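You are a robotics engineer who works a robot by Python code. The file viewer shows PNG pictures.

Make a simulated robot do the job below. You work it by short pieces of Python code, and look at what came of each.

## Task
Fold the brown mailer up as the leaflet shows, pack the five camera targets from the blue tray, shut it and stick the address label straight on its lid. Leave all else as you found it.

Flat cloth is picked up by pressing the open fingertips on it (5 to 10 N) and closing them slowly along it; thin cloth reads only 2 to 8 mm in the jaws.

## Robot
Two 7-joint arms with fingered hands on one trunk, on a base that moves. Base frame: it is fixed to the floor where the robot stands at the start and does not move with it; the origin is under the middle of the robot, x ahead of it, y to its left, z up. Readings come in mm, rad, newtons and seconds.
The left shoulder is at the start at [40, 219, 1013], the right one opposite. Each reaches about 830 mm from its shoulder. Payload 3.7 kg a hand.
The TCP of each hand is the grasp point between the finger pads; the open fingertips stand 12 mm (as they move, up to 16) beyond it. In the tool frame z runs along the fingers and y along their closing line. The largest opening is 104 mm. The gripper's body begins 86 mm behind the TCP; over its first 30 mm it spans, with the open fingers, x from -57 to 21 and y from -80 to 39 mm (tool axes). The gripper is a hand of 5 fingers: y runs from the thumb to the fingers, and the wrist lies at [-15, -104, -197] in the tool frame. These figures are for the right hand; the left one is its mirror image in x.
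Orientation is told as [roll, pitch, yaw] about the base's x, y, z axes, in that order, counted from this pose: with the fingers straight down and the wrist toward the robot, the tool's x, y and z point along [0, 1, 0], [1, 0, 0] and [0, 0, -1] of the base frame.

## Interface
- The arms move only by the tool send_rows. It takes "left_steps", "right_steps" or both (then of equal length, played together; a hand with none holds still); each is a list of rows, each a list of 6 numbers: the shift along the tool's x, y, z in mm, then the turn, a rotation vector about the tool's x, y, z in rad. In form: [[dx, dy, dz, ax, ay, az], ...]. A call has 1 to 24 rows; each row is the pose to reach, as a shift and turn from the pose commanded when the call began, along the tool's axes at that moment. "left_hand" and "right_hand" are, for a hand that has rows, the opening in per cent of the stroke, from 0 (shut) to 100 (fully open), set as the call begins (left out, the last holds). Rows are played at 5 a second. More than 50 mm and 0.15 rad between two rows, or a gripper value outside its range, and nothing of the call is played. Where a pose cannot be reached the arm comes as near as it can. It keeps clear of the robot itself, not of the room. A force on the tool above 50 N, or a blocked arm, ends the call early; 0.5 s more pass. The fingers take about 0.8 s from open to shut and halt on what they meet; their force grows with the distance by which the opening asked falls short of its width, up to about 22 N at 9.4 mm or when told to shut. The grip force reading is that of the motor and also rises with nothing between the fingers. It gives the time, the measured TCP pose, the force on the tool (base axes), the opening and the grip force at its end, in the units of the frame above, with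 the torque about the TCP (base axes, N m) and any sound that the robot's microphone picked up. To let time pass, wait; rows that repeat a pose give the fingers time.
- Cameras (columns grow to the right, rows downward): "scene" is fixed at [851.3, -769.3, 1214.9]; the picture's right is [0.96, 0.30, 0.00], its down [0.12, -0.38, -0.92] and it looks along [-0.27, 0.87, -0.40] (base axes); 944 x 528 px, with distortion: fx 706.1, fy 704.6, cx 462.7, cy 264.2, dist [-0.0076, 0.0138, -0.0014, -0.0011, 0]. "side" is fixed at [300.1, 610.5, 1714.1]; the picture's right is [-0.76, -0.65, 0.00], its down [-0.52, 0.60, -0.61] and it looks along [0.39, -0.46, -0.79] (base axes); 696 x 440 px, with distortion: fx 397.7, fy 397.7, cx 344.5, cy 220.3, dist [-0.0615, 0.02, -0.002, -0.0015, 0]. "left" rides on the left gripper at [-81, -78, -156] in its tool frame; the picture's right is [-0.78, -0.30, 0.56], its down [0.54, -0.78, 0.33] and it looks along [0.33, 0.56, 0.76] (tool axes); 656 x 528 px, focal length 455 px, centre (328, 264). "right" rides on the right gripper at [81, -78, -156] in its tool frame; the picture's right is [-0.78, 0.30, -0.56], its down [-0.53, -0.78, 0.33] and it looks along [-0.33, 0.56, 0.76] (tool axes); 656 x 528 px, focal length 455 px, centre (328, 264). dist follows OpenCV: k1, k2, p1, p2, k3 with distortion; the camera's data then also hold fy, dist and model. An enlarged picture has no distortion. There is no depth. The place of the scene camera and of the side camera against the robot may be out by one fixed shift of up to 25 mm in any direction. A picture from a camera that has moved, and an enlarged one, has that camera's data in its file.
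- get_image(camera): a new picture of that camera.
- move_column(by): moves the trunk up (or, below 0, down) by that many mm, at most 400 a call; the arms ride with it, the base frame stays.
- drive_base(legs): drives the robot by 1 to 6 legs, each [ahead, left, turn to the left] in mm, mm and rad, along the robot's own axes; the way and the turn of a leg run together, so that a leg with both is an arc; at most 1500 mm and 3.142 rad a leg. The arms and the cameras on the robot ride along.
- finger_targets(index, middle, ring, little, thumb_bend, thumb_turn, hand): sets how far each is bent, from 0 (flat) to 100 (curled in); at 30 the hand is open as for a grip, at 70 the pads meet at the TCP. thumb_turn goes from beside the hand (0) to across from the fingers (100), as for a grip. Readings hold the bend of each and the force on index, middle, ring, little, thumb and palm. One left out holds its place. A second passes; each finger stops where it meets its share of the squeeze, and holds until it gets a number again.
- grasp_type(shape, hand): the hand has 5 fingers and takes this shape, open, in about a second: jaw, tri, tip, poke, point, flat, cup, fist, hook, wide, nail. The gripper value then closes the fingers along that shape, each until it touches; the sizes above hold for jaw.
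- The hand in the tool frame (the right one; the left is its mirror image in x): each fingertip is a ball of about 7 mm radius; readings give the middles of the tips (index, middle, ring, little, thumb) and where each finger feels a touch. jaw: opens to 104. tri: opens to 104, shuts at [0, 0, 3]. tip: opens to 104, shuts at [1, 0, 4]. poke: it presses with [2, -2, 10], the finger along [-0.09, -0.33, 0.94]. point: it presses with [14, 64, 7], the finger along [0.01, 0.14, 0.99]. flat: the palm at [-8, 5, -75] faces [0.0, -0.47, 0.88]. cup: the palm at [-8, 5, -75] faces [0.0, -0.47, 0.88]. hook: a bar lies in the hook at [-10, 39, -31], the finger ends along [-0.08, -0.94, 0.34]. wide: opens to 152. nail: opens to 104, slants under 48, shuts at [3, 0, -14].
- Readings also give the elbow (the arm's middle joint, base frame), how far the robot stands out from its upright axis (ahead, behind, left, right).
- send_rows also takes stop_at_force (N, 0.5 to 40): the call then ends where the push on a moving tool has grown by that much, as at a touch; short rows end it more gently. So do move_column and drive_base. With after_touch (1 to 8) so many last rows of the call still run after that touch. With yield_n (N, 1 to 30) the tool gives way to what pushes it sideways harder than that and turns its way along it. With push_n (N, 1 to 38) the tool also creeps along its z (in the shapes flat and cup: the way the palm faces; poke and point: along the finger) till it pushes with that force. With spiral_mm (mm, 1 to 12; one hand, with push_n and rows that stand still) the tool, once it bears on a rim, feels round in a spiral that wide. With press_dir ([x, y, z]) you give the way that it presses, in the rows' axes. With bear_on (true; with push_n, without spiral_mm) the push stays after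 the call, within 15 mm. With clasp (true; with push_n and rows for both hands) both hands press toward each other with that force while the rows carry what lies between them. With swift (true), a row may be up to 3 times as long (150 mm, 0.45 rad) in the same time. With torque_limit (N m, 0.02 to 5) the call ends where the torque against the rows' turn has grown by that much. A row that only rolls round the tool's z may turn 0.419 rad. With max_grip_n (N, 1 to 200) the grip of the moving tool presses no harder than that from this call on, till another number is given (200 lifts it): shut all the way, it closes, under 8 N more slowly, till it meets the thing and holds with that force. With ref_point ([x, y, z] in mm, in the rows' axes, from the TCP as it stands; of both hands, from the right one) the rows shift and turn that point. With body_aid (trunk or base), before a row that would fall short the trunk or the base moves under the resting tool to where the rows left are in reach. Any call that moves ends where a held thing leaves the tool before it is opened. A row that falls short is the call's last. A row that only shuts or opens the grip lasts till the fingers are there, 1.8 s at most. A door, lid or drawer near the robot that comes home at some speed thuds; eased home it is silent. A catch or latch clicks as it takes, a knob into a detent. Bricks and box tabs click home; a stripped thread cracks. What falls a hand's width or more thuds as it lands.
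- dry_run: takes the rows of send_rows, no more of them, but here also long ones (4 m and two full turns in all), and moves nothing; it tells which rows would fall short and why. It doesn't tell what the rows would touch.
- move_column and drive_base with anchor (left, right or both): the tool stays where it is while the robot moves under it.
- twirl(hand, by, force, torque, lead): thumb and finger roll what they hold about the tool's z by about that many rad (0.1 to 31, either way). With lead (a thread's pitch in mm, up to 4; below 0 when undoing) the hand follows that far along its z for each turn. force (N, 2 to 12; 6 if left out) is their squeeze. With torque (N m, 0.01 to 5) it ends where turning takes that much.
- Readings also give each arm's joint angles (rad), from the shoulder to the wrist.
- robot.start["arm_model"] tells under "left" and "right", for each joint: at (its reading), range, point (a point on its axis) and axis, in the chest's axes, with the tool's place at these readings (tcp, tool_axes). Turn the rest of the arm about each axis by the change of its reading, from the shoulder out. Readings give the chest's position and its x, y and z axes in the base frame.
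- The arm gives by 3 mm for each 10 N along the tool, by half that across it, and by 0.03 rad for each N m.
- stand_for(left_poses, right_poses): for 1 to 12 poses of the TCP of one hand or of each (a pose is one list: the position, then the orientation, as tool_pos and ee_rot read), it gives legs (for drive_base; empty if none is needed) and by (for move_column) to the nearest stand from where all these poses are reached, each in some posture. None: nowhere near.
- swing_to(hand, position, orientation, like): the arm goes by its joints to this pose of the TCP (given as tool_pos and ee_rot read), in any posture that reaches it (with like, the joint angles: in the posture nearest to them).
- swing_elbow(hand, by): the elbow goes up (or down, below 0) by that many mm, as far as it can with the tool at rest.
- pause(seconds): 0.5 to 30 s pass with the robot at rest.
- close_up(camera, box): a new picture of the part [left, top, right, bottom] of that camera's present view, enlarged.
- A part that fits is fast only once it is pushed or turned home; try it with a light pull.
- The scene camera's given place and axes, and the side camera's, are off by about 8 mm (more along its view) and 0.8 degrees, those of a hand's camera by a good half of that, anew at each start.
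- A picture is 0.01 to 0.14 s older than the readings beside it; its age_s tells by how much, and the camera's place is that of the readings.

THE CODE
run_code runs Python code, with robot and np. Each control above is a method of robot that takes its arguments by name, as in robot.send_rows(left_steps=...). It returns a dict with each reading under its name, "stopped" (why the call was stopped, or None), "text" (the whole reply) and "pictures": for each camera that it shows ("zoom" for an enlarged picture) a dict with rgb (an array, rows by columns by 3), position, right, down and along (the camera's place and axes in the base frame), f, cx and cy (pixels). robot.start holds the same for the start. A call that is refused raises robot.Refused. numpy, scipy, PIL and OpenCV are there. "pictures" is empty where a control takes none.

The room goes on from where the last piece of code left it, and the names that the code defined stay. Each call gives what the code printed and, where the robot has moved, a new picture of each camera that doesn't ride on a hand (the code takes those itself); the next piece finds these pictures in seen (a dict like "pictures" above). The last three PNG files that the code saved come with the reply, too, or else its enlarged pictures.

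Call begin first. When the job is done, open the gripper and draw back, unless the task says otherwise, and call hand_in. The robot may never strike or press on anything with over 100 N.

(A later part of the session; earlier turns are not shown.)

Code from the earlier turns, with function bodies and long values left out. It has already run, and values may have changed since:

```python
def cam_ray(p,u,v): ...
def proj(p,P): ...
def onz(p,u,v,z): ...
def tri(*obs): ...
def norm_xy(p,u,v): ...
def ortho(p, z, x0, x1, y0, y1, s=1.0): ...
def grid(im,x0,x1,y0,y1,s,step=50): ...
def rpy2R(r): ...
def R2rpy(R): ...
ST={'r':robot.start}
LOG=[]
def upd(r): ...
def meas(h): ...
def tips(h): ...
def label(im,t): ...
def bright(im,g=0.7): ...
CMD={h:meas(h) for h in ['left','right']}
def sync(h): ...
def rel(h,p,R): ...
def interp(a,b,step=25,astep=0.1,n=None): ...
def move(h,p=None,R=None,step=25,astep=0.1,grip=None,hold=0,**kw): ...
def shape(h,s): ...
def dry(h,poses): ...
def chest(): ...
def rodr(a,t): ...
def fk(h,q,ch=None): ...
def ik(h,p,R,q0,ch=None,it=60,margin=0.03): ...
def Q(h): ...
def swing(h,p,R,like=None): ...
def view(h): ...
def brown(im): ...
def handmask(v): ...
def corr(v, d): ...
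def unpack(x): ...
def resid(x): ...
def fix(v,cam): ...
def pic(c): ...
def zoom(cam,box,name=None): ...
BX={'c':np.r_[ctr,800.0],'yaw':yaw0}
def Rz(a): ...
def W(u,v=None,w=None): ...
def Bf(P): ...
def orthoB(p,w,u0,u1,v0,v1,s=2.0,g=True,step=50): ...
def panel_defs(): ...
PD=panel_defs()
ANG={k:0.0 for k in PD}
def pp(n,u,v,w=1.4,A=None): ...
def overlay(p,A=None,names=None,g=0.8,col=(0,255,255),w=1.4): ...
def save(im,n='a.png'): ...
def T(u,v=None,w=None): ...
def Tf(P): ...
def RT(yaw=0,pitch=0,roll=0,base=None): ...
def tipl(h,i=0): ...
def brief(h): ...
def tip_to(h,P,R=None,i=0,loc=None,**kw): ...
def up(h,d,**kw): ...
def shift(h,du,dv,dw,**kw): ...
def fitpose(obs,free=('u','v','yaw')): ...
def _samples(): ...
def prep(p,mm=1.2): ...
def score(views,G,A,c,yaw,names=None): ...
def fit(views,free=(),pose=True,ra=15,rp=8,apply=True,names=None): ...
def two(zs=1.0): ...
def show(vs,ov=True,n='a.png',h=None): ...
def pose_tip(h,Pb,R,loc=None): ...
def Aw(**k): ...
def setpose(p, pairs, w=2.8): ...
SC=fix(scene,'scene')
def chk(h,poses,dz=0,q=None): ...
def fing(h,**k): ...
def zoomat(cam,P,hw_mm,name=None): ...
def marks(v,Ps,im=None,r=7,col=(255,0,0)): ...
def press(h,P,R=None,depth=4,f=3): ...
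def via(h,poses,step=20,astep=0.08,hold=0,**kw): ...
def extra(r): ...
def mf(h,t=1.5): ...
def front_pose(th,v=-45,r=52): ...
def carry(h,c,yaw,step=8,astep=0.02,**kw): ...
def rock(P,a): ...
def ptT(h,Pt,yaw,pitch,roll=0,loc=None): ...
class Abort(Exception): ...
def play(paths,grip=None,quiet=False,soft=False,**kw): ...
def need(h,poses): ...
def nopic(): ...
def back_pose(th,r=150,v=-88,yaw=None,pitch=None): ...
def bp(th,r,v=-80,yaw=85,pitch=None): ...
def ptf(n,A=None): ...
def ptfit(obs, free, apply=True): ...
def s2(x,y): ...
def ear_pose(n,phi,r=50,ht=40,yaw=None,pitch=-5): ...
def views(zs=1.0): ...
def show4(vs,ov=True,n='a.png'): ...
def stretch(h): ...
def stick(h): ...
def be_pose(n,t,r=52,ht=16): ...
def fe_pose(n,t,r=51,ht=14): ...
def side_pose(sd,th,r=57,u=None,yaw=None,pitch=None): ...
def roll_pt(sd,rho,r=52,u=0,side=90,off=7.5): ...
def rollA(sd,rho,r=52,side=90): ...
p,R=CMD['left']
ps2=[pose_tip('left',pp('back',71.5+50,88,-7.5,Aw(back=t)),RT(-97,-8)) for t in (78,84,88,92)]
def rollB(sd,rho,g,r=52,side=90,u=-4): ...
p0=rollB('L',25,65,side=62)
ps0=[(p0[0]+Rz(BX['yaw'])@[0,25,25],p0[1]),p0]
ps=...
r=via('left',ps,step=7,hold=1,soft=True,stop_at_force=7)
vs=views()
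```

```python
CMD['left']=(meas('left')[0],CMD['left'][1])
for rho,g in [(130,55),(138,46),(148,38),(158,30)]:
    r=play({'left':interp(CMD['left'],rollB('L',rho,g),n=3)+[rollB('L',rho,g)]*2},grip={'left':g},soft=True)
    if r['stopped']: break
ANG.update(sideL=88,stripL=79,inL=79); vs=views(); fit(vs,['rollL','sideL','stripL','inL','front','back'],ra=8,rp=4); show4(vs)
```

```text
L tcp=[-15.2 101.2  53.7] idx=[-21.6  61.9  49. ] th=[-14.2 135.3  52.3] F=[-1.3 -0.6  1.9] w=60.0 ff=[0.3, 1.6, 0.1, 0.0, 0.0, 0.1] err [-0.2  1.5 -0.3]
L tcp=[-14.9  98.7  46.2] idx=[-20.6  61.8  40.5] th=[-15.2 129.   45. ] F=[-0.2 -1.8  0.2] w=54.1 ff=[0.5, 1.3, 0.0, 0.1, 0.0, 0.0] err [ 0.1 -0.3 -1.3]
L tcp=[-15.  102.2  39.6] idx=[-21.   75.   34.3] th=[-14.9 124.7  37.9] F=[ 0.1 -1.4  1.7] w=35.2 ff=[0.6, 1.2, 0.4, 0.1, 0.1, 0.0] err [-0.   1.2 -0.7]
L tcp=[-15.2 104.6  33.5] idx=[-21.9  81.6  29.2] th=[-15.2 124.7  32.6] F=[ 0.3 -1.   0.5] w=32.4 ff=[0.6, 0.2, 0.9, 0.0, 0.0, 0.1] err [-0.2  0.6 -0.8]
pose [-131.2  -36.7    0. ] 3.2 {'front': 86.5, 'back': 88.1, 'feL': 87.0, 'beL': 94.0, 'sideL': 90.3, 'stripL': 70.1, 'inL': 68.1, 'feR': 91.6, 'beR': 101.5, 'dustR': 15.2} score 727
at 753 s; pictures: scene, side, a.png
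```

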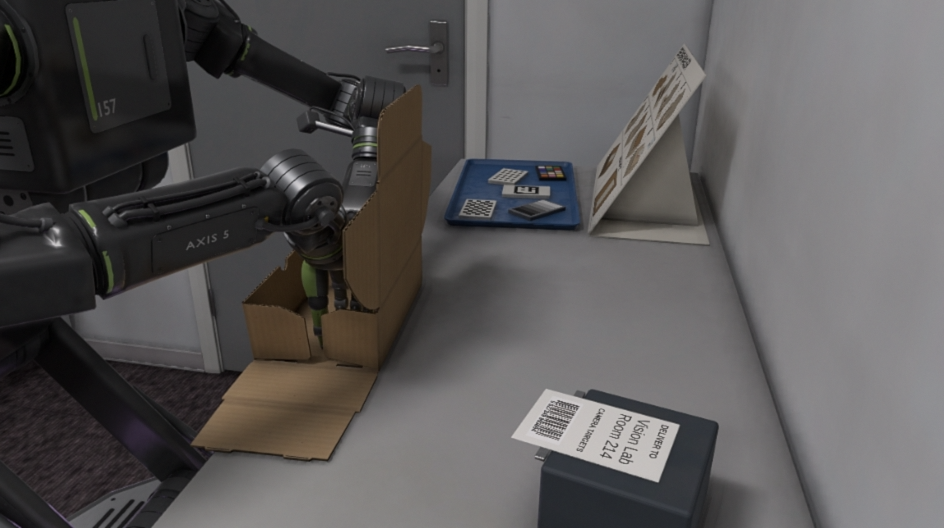

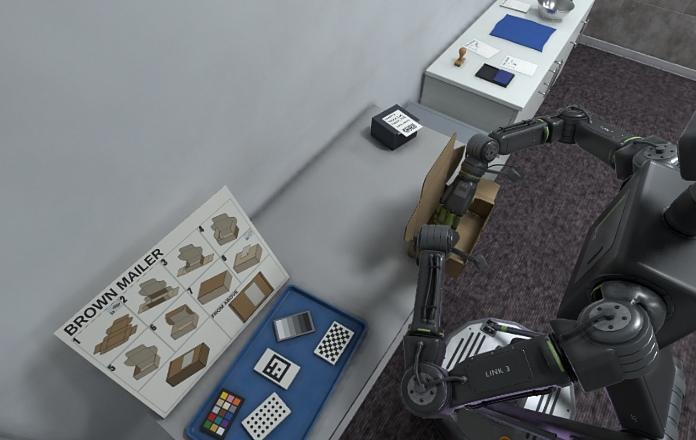

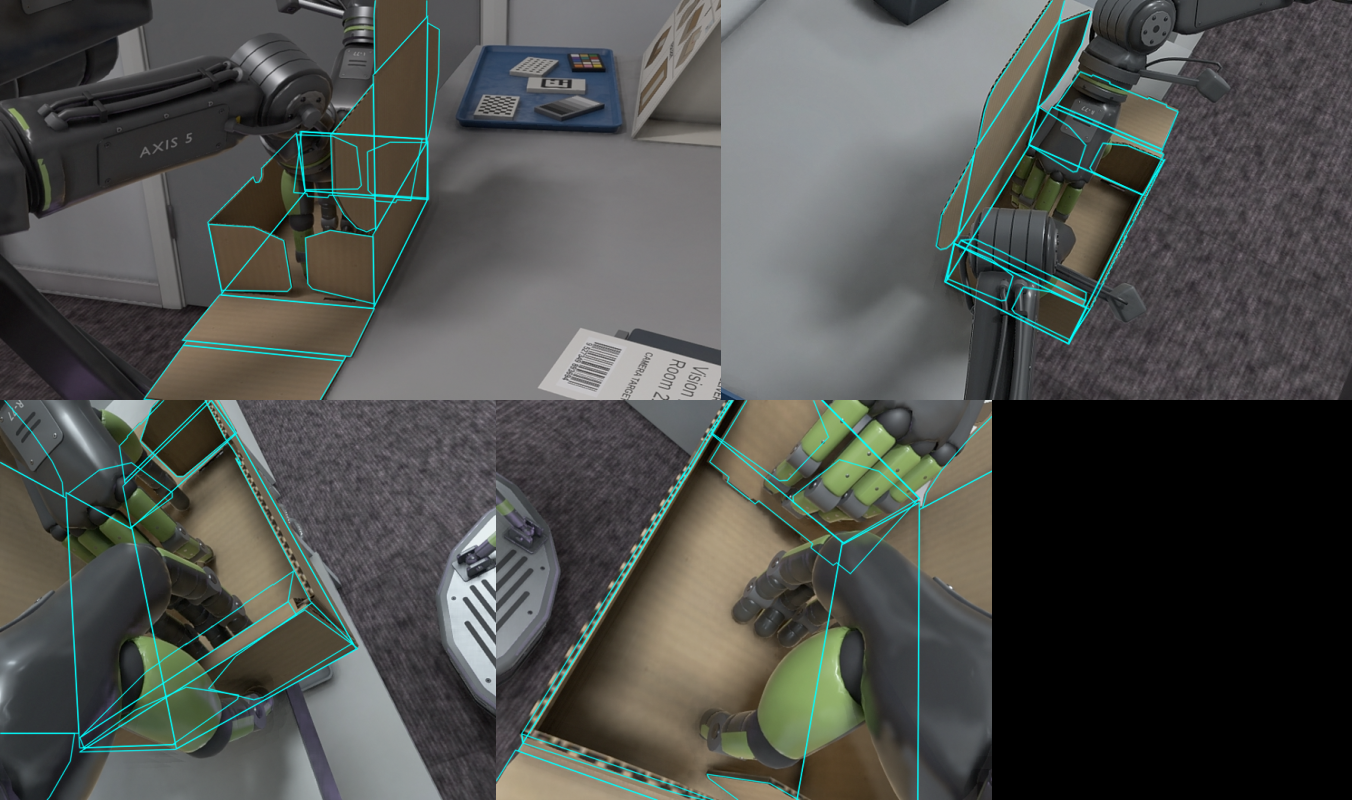

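```python
for P,g in [((-15,107,30),22),((-15,110,28),14),((-15,112,27),6),((-15,112.5,27),0)]:
    r=move('left',W(P),RT(-90,0),step=2,hold=3,grip=g,soft=True)
    if r['stopped']: break
a=pic('right'); z=zoom('right',[230,0,560,260]); show([z,pic('left')],ov=False)
```

```text
L tcp=[-15.8 107.1  29.9] idx=[-22.   86.1  25. ] th=[-16.2 122.   28.3] F=[-0.1 -3.1  3.6] w=26.4 ff=[4.6, 2.4, 1.3, 0.0, 5.9, 0.0] err [-0.8  0.1 -0.1]
L tcp=[-15.1 109.8  30.6] idx=[-21.3  88.8  25.8] th=[-16.2 122.8  30.1] F=[-0.1 -7.5  7.1] w=24.7 ff=[13.3, 6.9, 3.4, 0.0, 15.6, 0.1] err [-0.1 -0.2  2.6]
L tcp=[-15.  110.2  29.4] idx=[-21.1  89.2  24.7] th=[-16.1 122.   28.6] F=[ 0.2 -7.3  8.1] w=24.6 ff=[12.8, 6.7, 3.4, 0.0, 14.4, 0.0] err [ 0.  -1.8  2.4]
L tcp=[-15.  110.7  29.4] idx=[-20.7  90.3  25.7] th=[-15.9 121.8  28.8] F=[-0.3 -8.   6.6] w=24.6 ff=[12.4, 6.2, 3.2, 0.0, 13.5, 0.0] err [ 0.  -1.8  2.4]
at 759 s; pictures: scene, side, a.png
```

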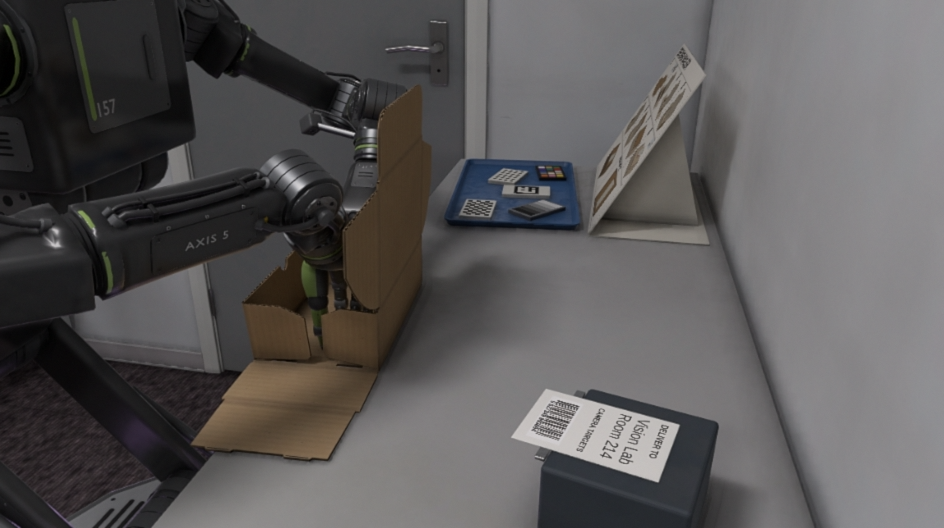

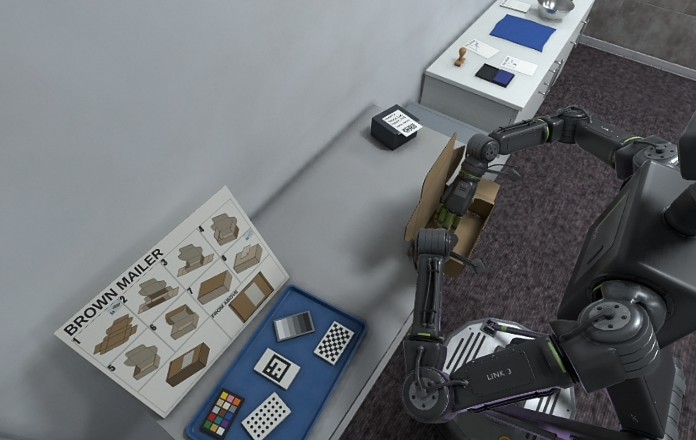

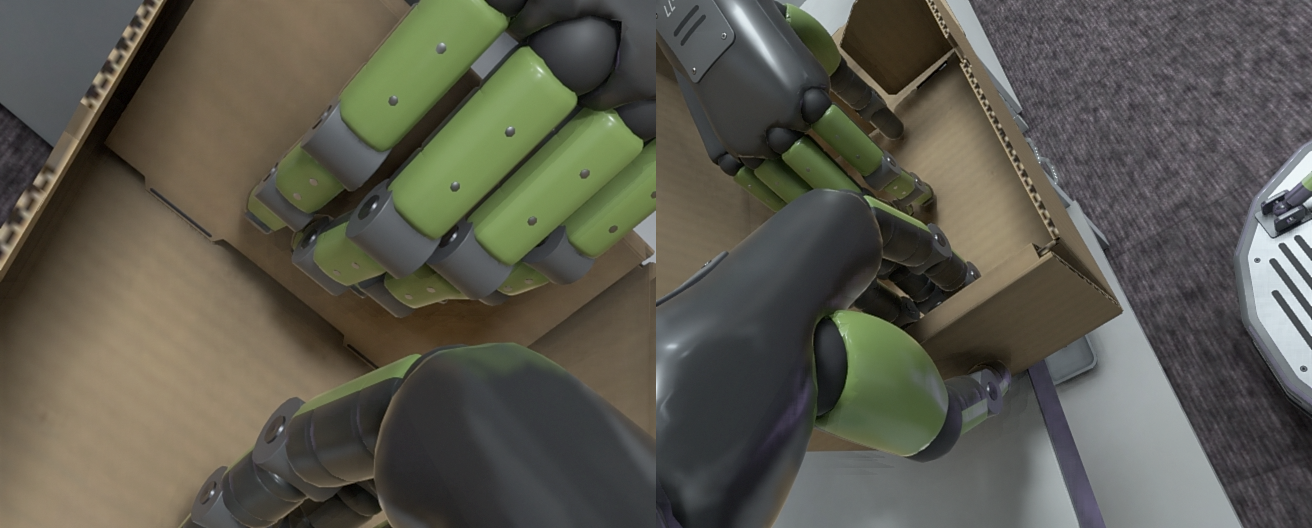

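```python
for P in [(-15,111.5,29),(-15,111.5,31),(-15,111.5,33),(-15,111.5,35)]:
    r=move('left',W(P),RT(-90,0),step=1,hold=3,soft=True); print('   ',brief('right'))
    if r['stopped'] or r['left_grip_width']<14: break
z=zoom('right',[230,0,560,260]); z2=zoom('left',[280,200,500,380]); show([z,z2],ov=False)
```

```text
L tcp=[-15.8 111.6  28.1] idx=[-21.2  94.   24.2] th=[-16.8 122.8  27.6] F=[-0.3 -5.7  2.8] w=23.1 ff=[10.9, 4.8, 2.7, 0.0, 13.2, 0.0] err [-0.8  0.1 -0.9]
    R tcp=[  1.7 -44.1  15.9] idx=[ -3.5 -10.7  11.8] th=[  0.3 -78.1  13.6] F=[ 0.4  2.5 12.5] w=51.7 ff=[7.6, 4.6, 0.0, 0.0, 0.0, 0.1]
L tcp=[-16.8 112.2  28.9] idx=[-22.5  97.2  25.3] th=[-16.4 121.3  28.7] F=[-1.4 -2.  -1. ] w=18.2 ff=[9.7, 4.3, 1.0, 0.0, 13.6, 0.0] err [-1.8  0.7 -2.1]
    R tcp=[  2.7 -44.6  15.7] idx=[ -2.7 -13.3  12.3] th=[  1.4 -78.6  13.5] F=[ 0.2 -0.3 12.5] w=51.3 ff=[8.2, 5.2, 0.0, 0.0, 0.0, 0.0]
L tcp=[-17.  114.2  29.9] idx=[-23.3 102.4  26.3] th=[-16.1 120.9  29.6] F=[-1.2  2.6 -4.6] w=10.8 ff=[9.0, 3.0, 0.3, 0.8, 14.8, 0.0] err [-2.   2.7 -3.1]
    R tcp=[  2.9 -44.1  15.8] idx=[-2.2 -9.9 10.9] th=[  1.6 -78.1  13.6] F=[-0.  -0.7 12.6] w=52.3 ff=[8.2, 5.1, 0.0, 0.0, 0.0, 0.1]
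at 763 s; pictures: scene, side, a.png
```

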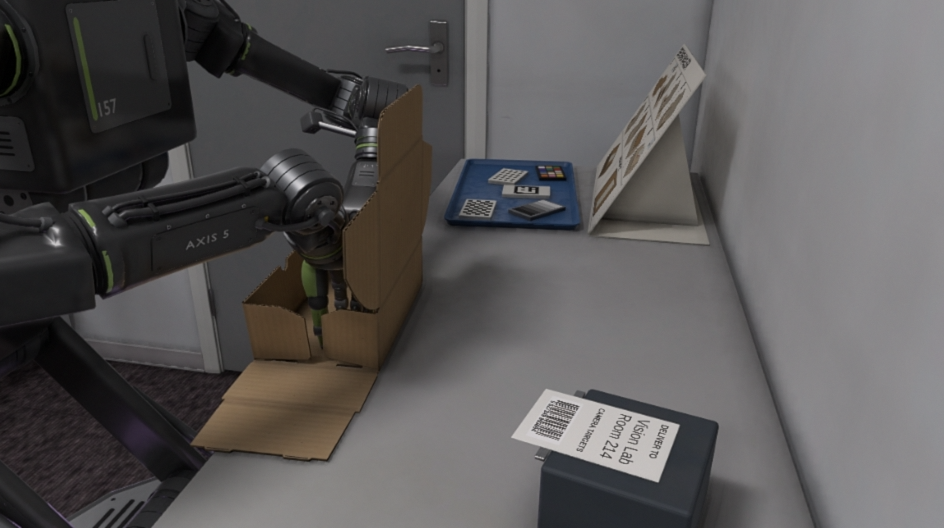

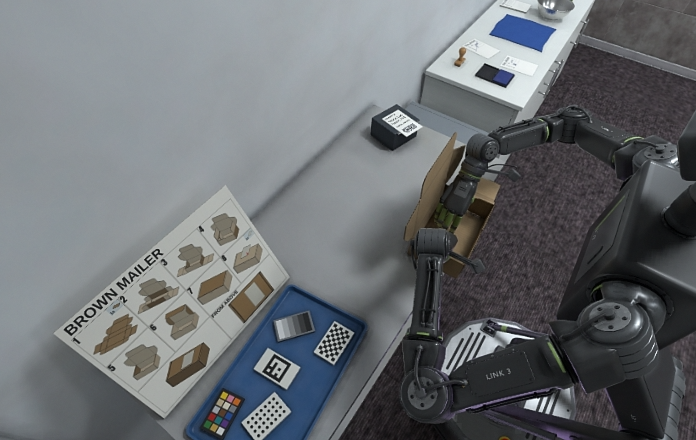

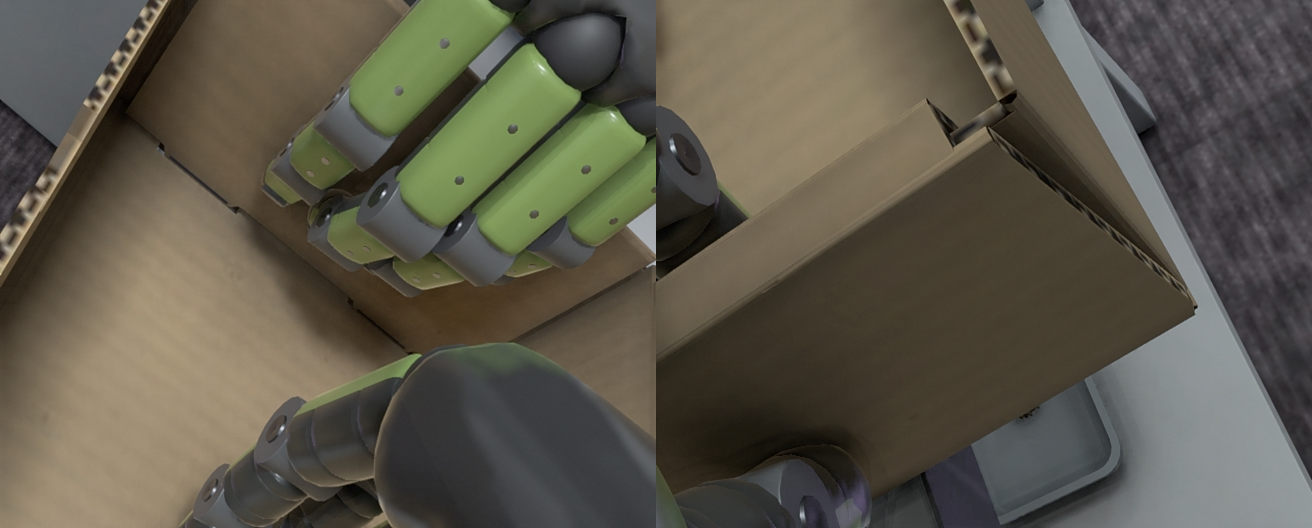

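```python
for P in [(-16,112.5,31),(-16,112.5,29),(-16,112.5,27),(-16,112.5,25)]:
    r=move('left',W(P),RT(-90,0),step=1,hold=3,soft=True)
    if r['stopped']: break
print([ (l['time_s'],[x for x in l['text'].split('\n') if 'sound' in x or 'click' in x or 'heard' in x]) for l in LOG[-12:]])
z=zoom('right',[230,0,560,260]); z2=zoom('left',[280,200,500,380]); show([z,z2],ov=False)
```

```text
L tcp=[-17.3 114.1  29.8] idx=[-22.4 102.4  26.9] th=[-18.  120.8  28.5] F=[ 1.5 -0.1 -1.1] w=9.5 ff=[10.2, 4.4, 0.9, 1.1, 17.2, 0.1] err [-1.3  1.6 -1.2]
L tcp=[-17.4 114.   29.6] idx=[-22.5 102.3  26.7] th=[-18.2 120.8  28.3] F=[0.7 0.3 1.2] w=9.5 ff=[10.3, 4.4, 1.2, 1.1, 17.6, 0.0] err [-1.4  1.5  0.6]
L tcp=[-14.7 113.8  30.2] idx=[-19.8 102.1  27.4] th=[-15.5 120.5  28.9] F=[ 1.4 -0.1  7.5] w=9.6 ff=[10.8, 4.9, 1.3, 1.1, 18.2, 0.1] err [1.3 1.3 3.2]
L tcp=[-14.6 113.8  30.1] idx=[-19.7 102.1  27.3] th=[-15.3 120.5  28.8] F=[-0.5  0.7  9.8] w=9.5 ff=[10.6, 4.7, 1.0, 1.7, 18.1, 0.0] err [1.4 1.3 5.1]
[(753.3, []), (755.0, []), (756.2, []), (757.5, []), (758.5, []), (759.8, []), (761.5, []), (763.3, []), (764.6, []), (766.0, []), (767.1, []), (768.2, [])]
at 768 s; pictures: scene, side, a.png
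```

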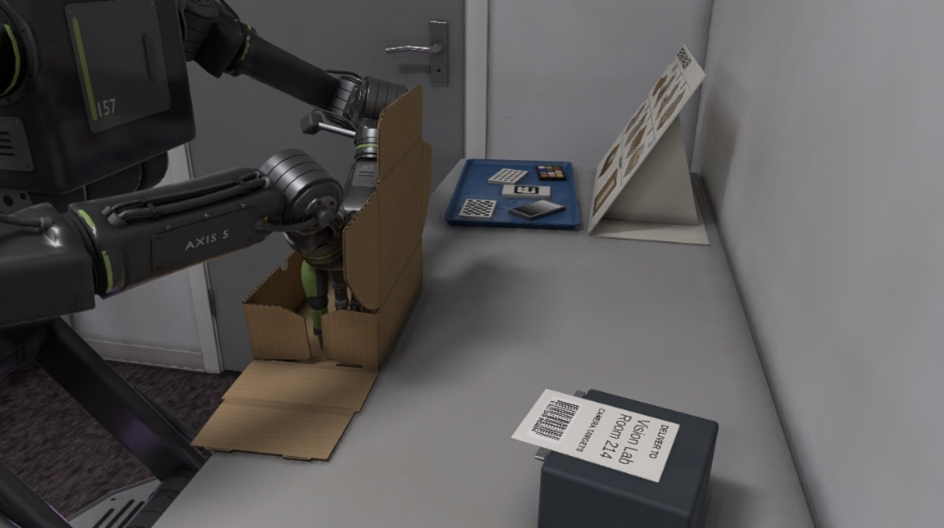

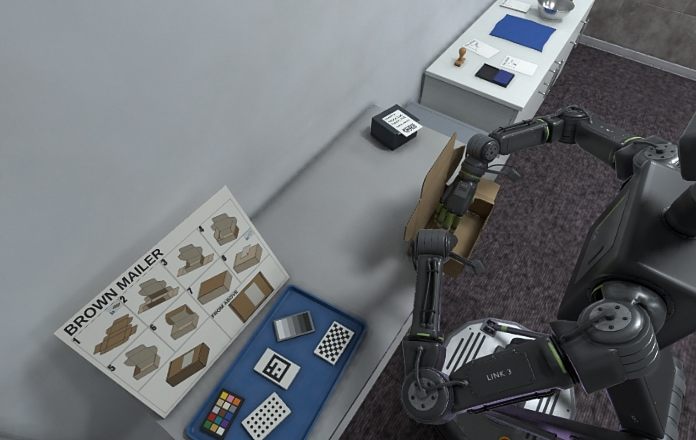

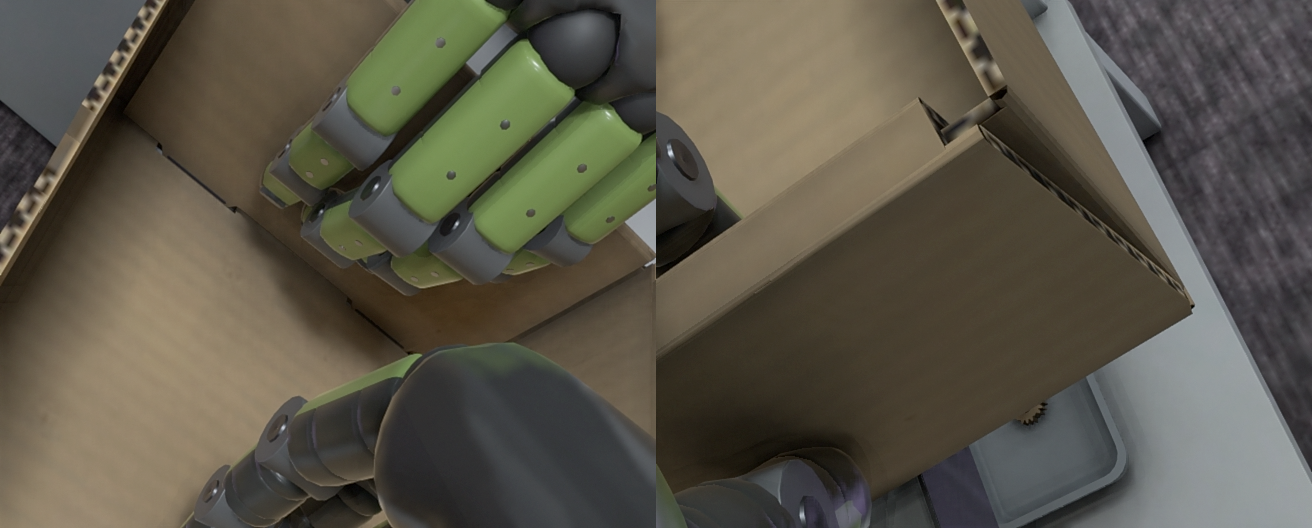

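```python
z0=zoom('right',[285,45,395,135])
move('left',W(-15.5,113,29),RT(-90,0),step=1,hold=1,quiet=True)
r=move('left',grip=20,hold=4,soft=True)
r=move('left',grip=40,hold=4,soft=True)
z=zoom('right',[285,45,395,135]); z2=zoom('left',[280,200,500,380]); show([z0,z,z2],ov=False,h=450)
print(set(l.split(':')[0] for L in LOG for l in L['text'].split('\n'))-set(robot.start))
```

```text
>> heard: click, click, click, click
L tcp=[-14.3 113.3  30.2] idx=[-19.6  96.3  25.8] th=[-14.1 130.9  27.5] F=[-0.2  0.   0. ] w=20.7 ff=[0.0, 0.0, 0.0, 0.1, 0.1, 0.0] err [1.2 0.3 1.2]
L tcp=[-14.3 113.4  30.2] idx=[-20.3  85.9  25.4] th=[-14.3 141.7  27.9] F=[ 0.5  0.7 -0.6] w=39.7 ff=[0.0, 0.0, 0.1, 0.1, 0.0, 0.1] err [1.2 0.4 1.2]
{'stopped in row 12 (left hand)', 'stopped in row 10 (right hand)', "right joints allow a turn about the tool's z of", 'right_touch', 'stopped in row 11 (left hand)', 'stopped in row 12 (right hand)', 'right hand out of reach, approached as far as the arm can', 'left_mean force', "left joints allow a turn about the tool's z of", 'stopped in row 8 (right hand)', 'left_touch', 'stopped in row 7 (left hand)', 'right_mean force', 'heard', 'stopped in row 5 (right hand)', 'stopped in row 9 (left hand)', 'stopped in row 17 (left hand)', 'stopped in row 10 (left hand)'}
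at 774 s; pictures: scene, side, a.png
```

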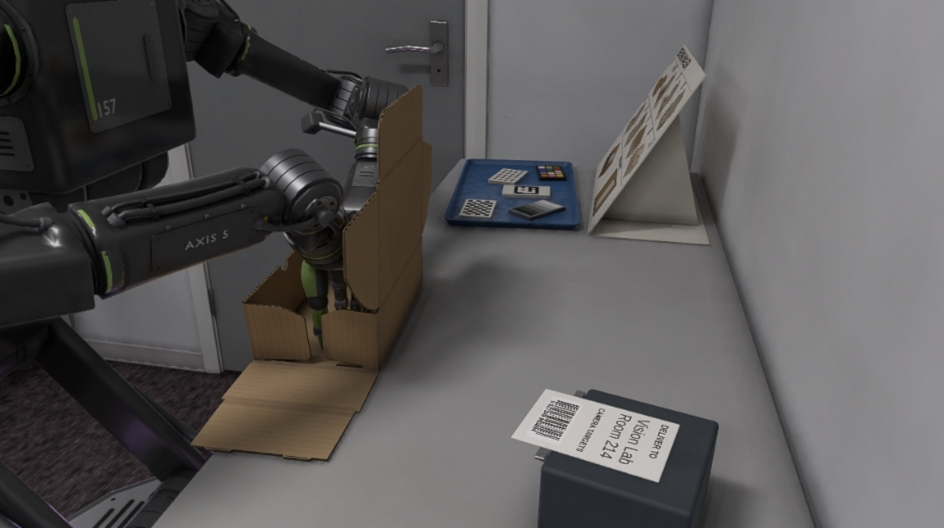

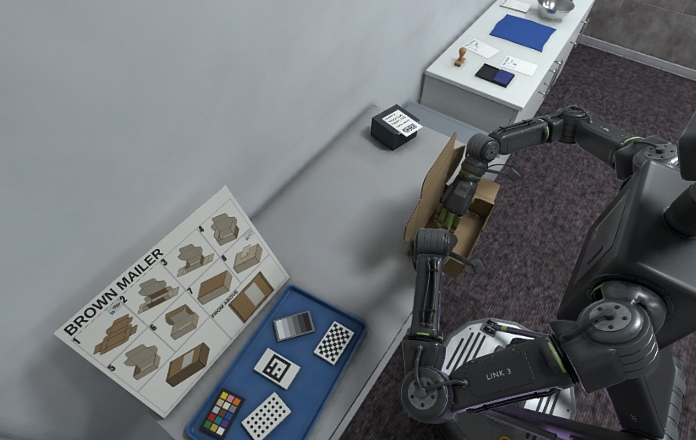

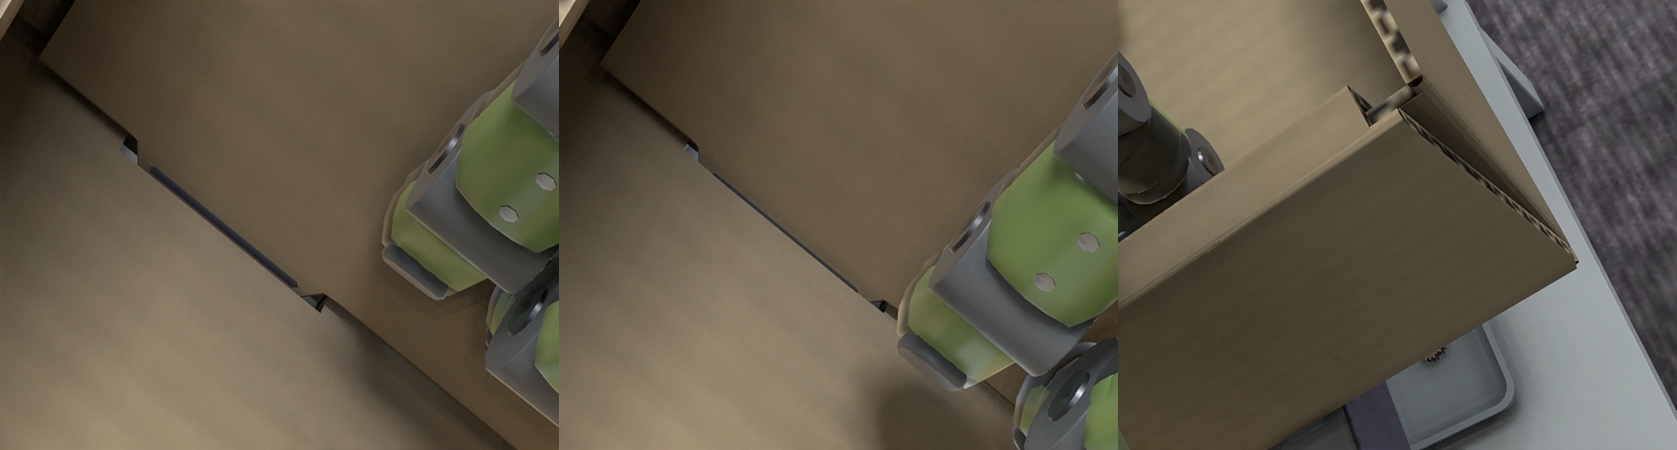

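```python
ANG.update(sideL=90,stripL=90,inL=90)
up('left',95,step=12,quiet=True)
via('left',[(W(-20,190,140),RT(-88,0))],quiet=True)
up('right',20,step=5,quiet=True); up('right',95,step=15,quiet=True)
via('right',[(W(-25,-260,140),RT(80,5))],quiet=True)
stick('right')
via('left',[(W(0,46,130),RT(-88,1.5))],grip={'left':50},quiet=True)
vs=views(); fit(vs,['back','front','feR','beR'],ra=6,rp=4)
move('left',W(0,46,60),RT(-88,1.5),step=15,quiet=True); move('left',W(0,46,25),step=8,quiet=True)
press('left',W(0,46,5),depth=7); show4(views())
```

```text
[19.0, 93.0, 95.0, 96.0, 100.0, 100.0] [10.3, 76.3, -6.0]
[0.0, 93.0, 95.0, 96.0, 100.0, 100.0] [12.3, 96.2, -23.9]
pose [-130.7  -39.1    0. ] 3.1 {'front': 87.8, 'back': 87.7, 'feL': 87.0, 'beL': 94.0, 'sideL': 90.0, 'stripL': 90.0, 'inL': 90.0, 'feR': 91.1, 'beR': 100.8, 'dustR': 15.2} score 838
STOPPED stopped in row 7 (left hand): the force on the tool changed by as much
L tcp=[ 0.1 46.9 15.3] idx=[-4.4 16.1 11. ] th=[-1.  81.  13.7] F=[-0.1  2.8 14.8] w=50.5 ff=[11.6, 2.9, 0.1, 0.1, 0.0, 0.0] err [-0.3 -0.3  5.5]
at 800 s; pictures: scene, side, a.png
```

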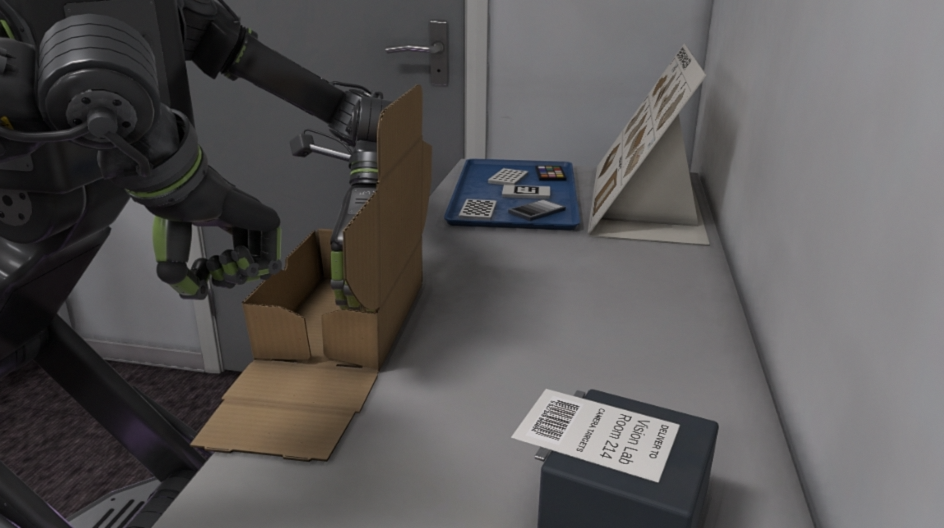

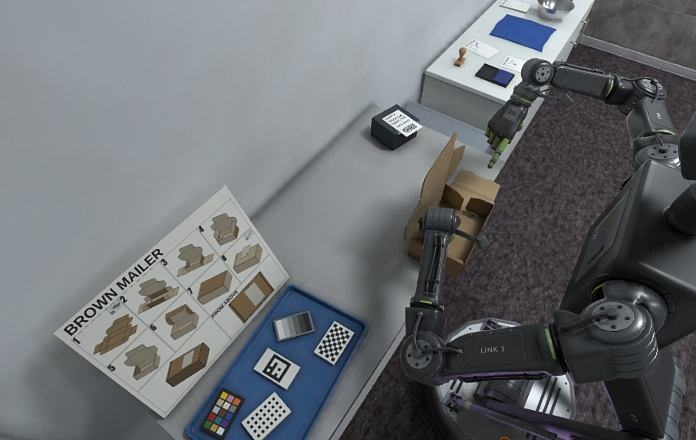

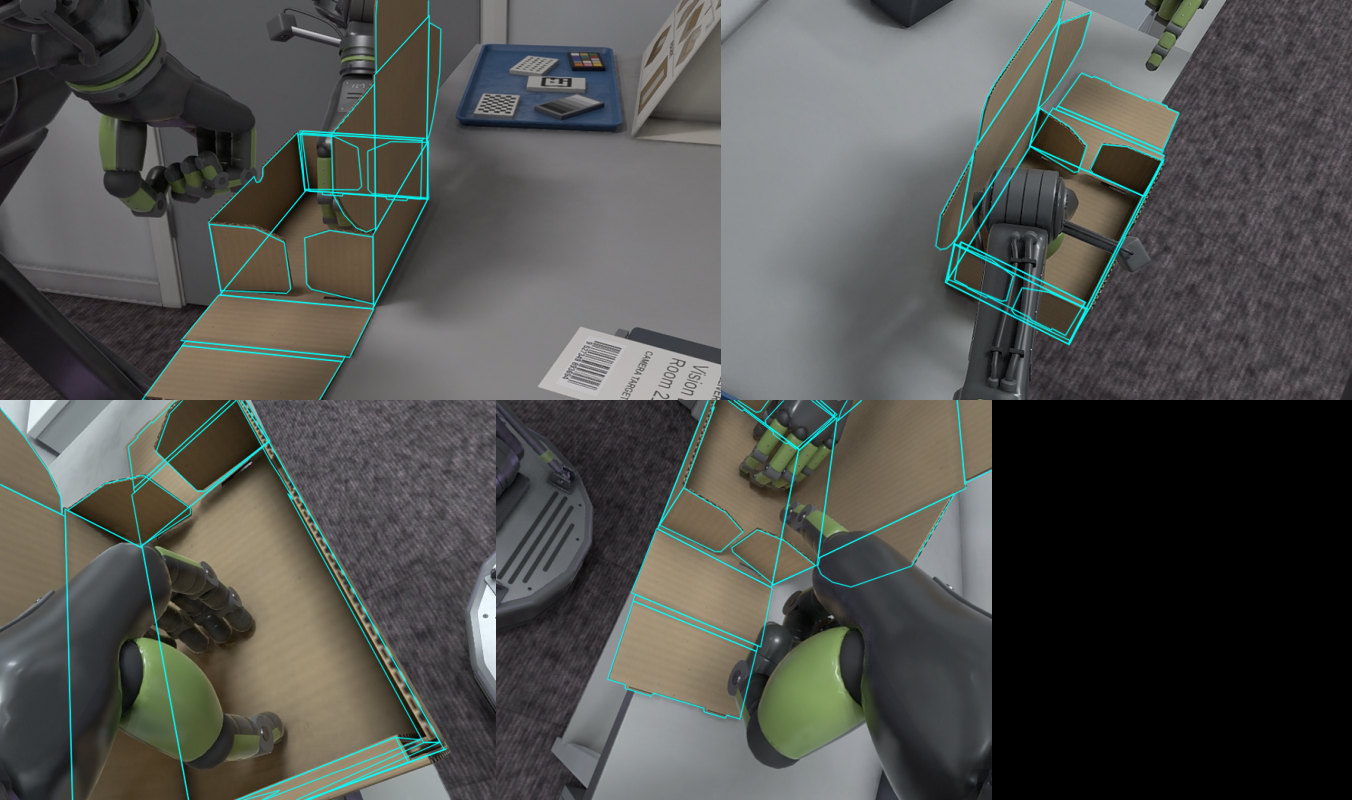

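```python
Rn=RT(30,33)
ps=[pose_tip('right',(10,-120,135),Rn),pose_tip('right',(20,-84,110),Rn),pose_tip('right',(20,-84,52),Rn)]
ps2=[pose_tip('right',(20,-107,52),Rn)]
chk('right',ps+ps2); need('right',ps+ps2)
via('right',ps[:2],step=20,quiet=True); via('right',ps[2:],step=6,stop_at_force=4); via('right',ps2,step=3,hold=1,stop_at_force=4)
via('right',[pose_tip('right',(18,-88,54),Rn),pose_tip('right',(14,-88,115),Rn),pose_tip('right',(-20,-170,130),RT(55,10))],step=10,quiet=True)
ANG['beR']=93; vs=views(); fit(vs,['back','front','feR','beR'],ra=6,rp=3); show4(vs); print(brief('left'))
```

```text
q [ 1.36  1.02 -1.11  2.15  1.6  -1.81  0.53] err 0.0 0.0 elbow [-303. -465.  306.] wrist [-163. -222.  393.]
 q [ 1.33  0.91 -1.16  2.14  1.52 -1.77  0.61] err 0.0 0.0 elbow [-276. -442.  292.] wrist [-155. -185.  368.]
 q [ 1.21  0.92 -1.24  2.14  1.38 -1.67  0.59] err 0.0 0.0 elbow [-285. -445.  268.] wrist [-155. -185.  310.]
 q [ 1.21  0.99 -1.22  2.14  1.39 -1.65  0.52] err 0.0 0.0 elbow [-302. -459.  273.] wrist [-153. -208.  310.]
R tcp=[ -56.9 -141.1   85.2] idx=[ 18.5 -83.8  53.4] th=[ -42.6 -125.1  120.8] F=[ 0.6 -0.2 -1.5] w=84.5 ff=[0.0, 0.1, 0.1, 0.0, 0.0, 0.0] err [-0.7  0.8 -2.3]
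R tcp=[ -57.2 -162.4   85.2] idx=[  18.2 -105.2   53.3] th=[ -42.8 -146.3  120.7] F=[0.  0.3 0.5] w=84.5 ff=[0.3, 0.0, 0.0, 0.0, 0.0, 0.0] err [-0.9  2.5 -2.3]
pose [-130.9  -37.4    0. ] 3.0 {'front': 87.6, 'back': 87.7, 'feL': 87.0, 'beL': 94.0, 'sideL': 90.0, 'stripL': 90.0, 'inL': 90.0, 'feR': 91.2, 'beR': 89.3, 'dustR': 15.2} score 796
L tcp=[ 0.6 43.  16.3] idx=[-4.3 10.  10.5] th=[-0.5 77.1 14.7] F=[-0.1 -0.2 13.5] w=51.2 ff=[6.6, 7.5, 0.0, 0.0, 0.0, 0.0]
at 815 s; pictures: scene, side, a.png
```

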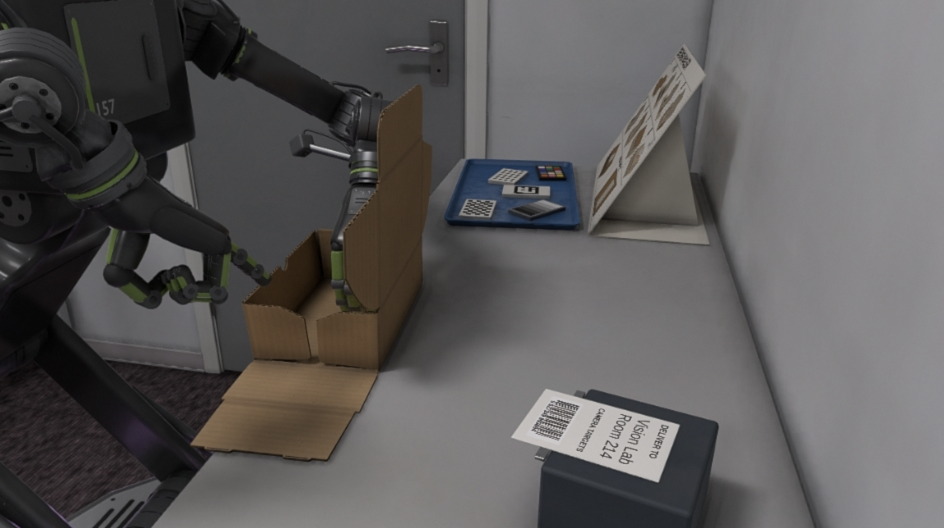

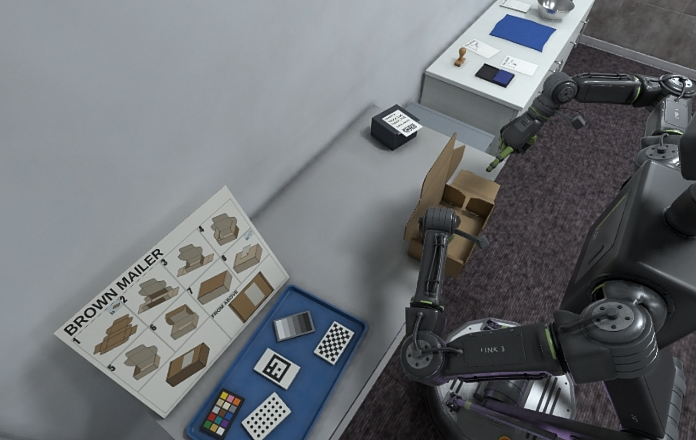

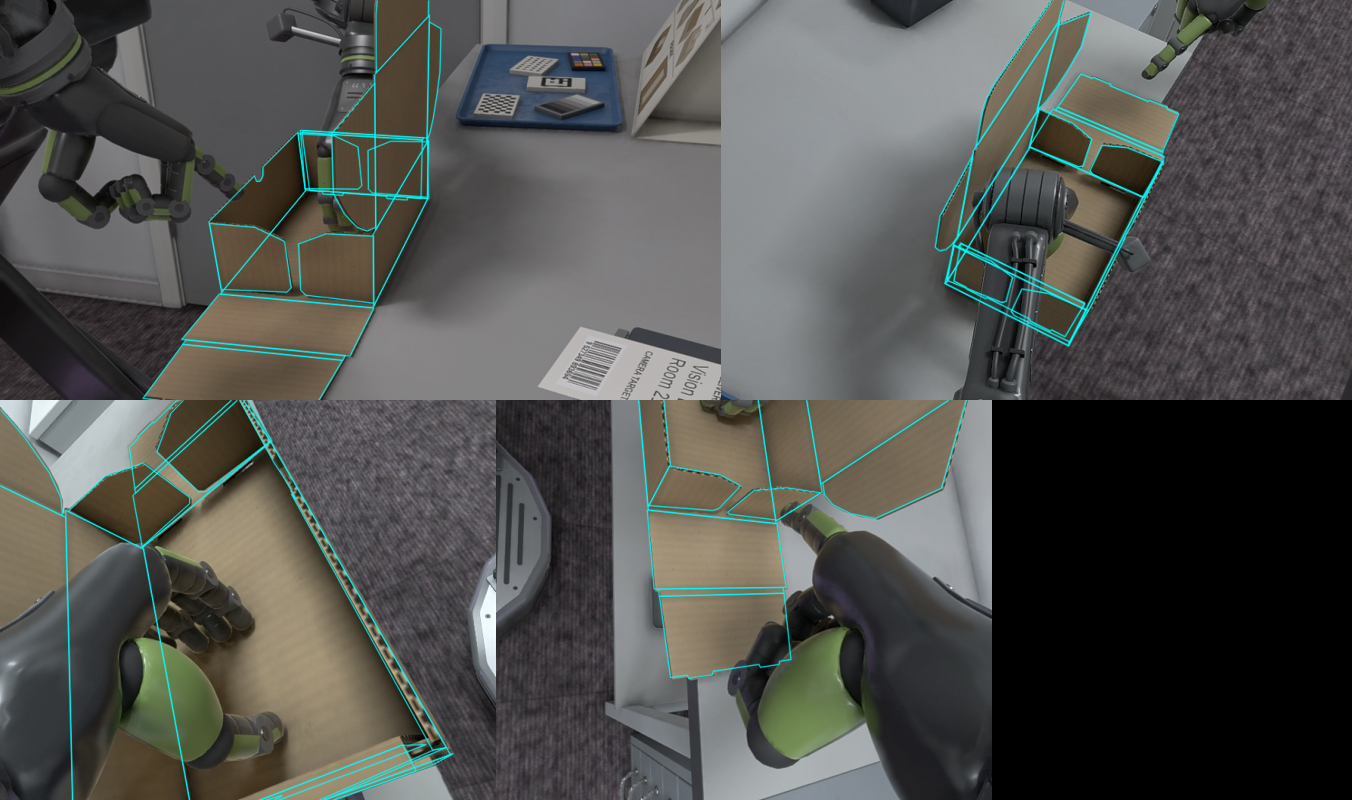

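```python
import inspect
vs=views(); show4(vs)
print(brief('left')); print(brief('right'))
```

```text
L tcp=[ 0.6 43.  16.3] idx=[-4.3 10.  10.5] th=[-0.5 77.1 14.7] F=[-0.1 -0.2 13.5] w=51.2 ff=[6.6, 7.5, 0.0, 0.0, 0.0, 0.0]
R tcp=[ -67.6 -257.   123.8] idx=[ -21.1 -168.9  130.4] th=[ -70.3 -248.8  164.5] F=[-0.2 -0.4  0.3] w=84.5 ff=[0.1, 0.0, 0.0, 0.0, 0.1, 0.0]
at 815 s; pictures: a.png
```

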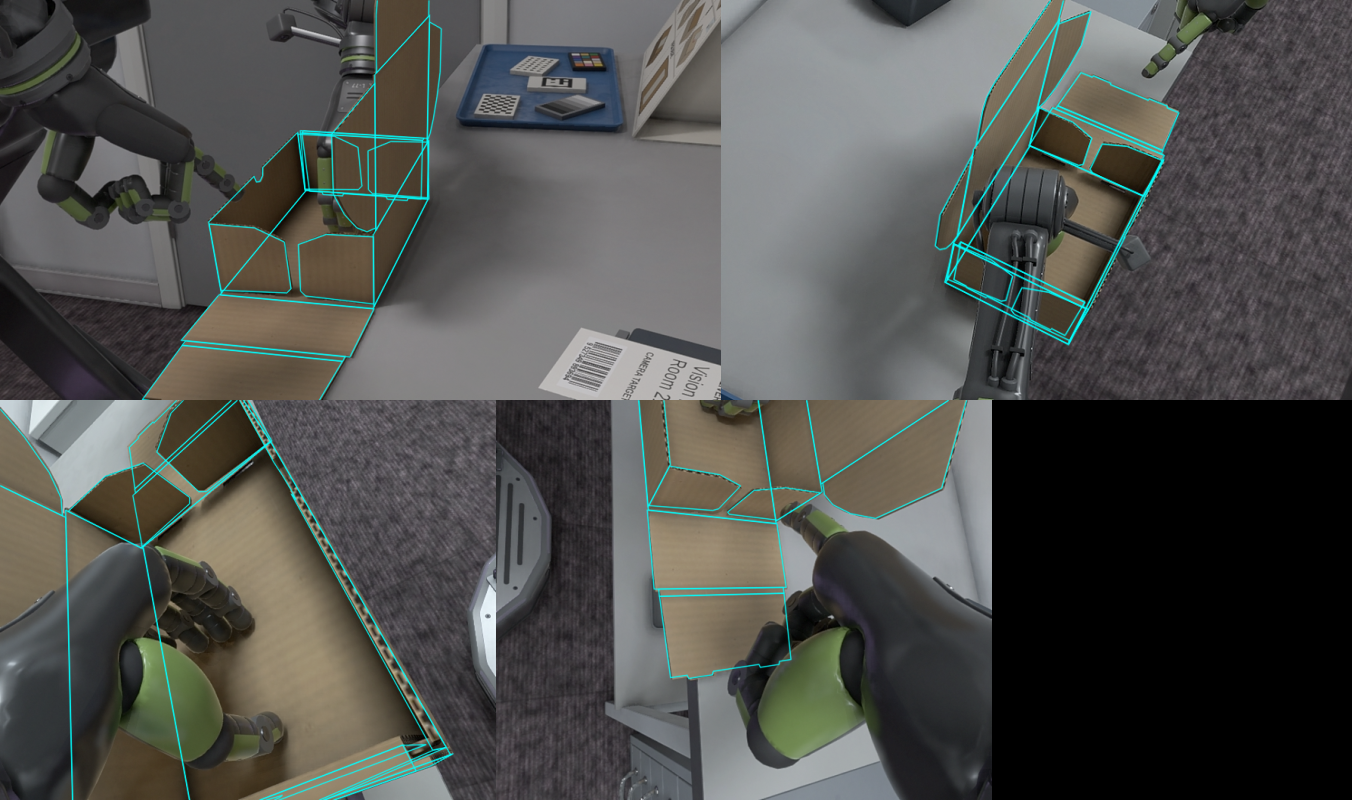

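```python
for n in ['dustR','sideR','stripR','inR','beR','feR','lid','tuck','back','front']:
    print(n,PD[n][0],PD[n][1],PD[n][2],np.round(PD[n][3],1).tolist())
print(np.array([pp('dustR',u,v,1.4) for u,v in PD['dustR'][3]]).round(1))
z=zoomat('side',W(60,-120,120),90); z2=zoomat('scene',W(60,-120,100),150)
show([z,z2])
```

```text
dustR lid (0, -104.5) (-1, 0) [[146.0, -104.5], [149.0, -119.0], [160.0, -135.0], [180.0, -153.0], [204.0, -168.0], [253.5, -168.0], [276.0, -104.5]]
sideR base (0, -115.5) (-1, 0) [[-72.5, -115.5], [-72.5, -188.5], [72.5, -188.5], [72.5, -115.5]]
stripR sideR (0, -188.5) (-1, 0) [[-68.5, -188.5], [-68.5, -195.0], [68.5, -195.0], [68.5, -188.5]]
inR stripR (0, -195) (-1, 0) [[-68.3, -195.0], [-65.0, -265.5], [-50.0, -265.5], [-49.0, -268.5], [-26.0, -268.5], [-25.0, -265.5], [25.0, -265.5], [26.0, -268.5], [49.0, -268.5], [50.0, -265.5], [65.0, -265.5], [68.3, -195.0]]
beR back (0, -112.5) (-1, 0) [[74.5, -112.5], [74.5, -175.0], [79.0, -179.5], [126.0, -179.5], [139.0, -154.0], [141.5, -112.5]]
feR front (0, -112.5) (-1, 0) [[-74.5, -112.5], [-74.5, -175.0], [-79.0, -179.5], [-126.0, -179.5], [-139.0, -154.0], [-141.5, -112.5]]
lid back (143.5, 0) (0, -1) [[143.5, -104.5], [143.5, 104.5], [283.0, 104.5], [283.0, -104.5]]
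tuck lid (283, 0) (0, -1) [[283.0, -99.5], [283.0, 99.5], [330.0, 99.5], [343.0, 95.0], [349.0, 82.0], [349.0, -82.0], [343.0, -95.0], [330.0, -99.5]]
back base (71.5, 0) (0, -1) [[71.5, -112.5], [71.5, 112.5], [143.5, 112.5], [143.5, -112.5]]
front base (-71.5, 0) (0, 1) [[-71.5, -112.5], [-71.5, 112.5], [-143.5, 112.5], [-143.5, 11.0], [-136.0, 8.0], [-133.0, 0.0], [-136.0, -8.0], [-143.5, -11.0], [-143.5, -112.5]]
[[  74.5 -104.5   75.8]
 [  70.8 -118.5   79. ]
 [  67.  -133.9   90.1]
 [  63.1 -151.3  110.3]
 [  60.1 -165.8  134.5]
 [  62.  -165.8  183.9]
 [  79.6 -104.5  205.7]]
at 815 s; pictures: a.png
```

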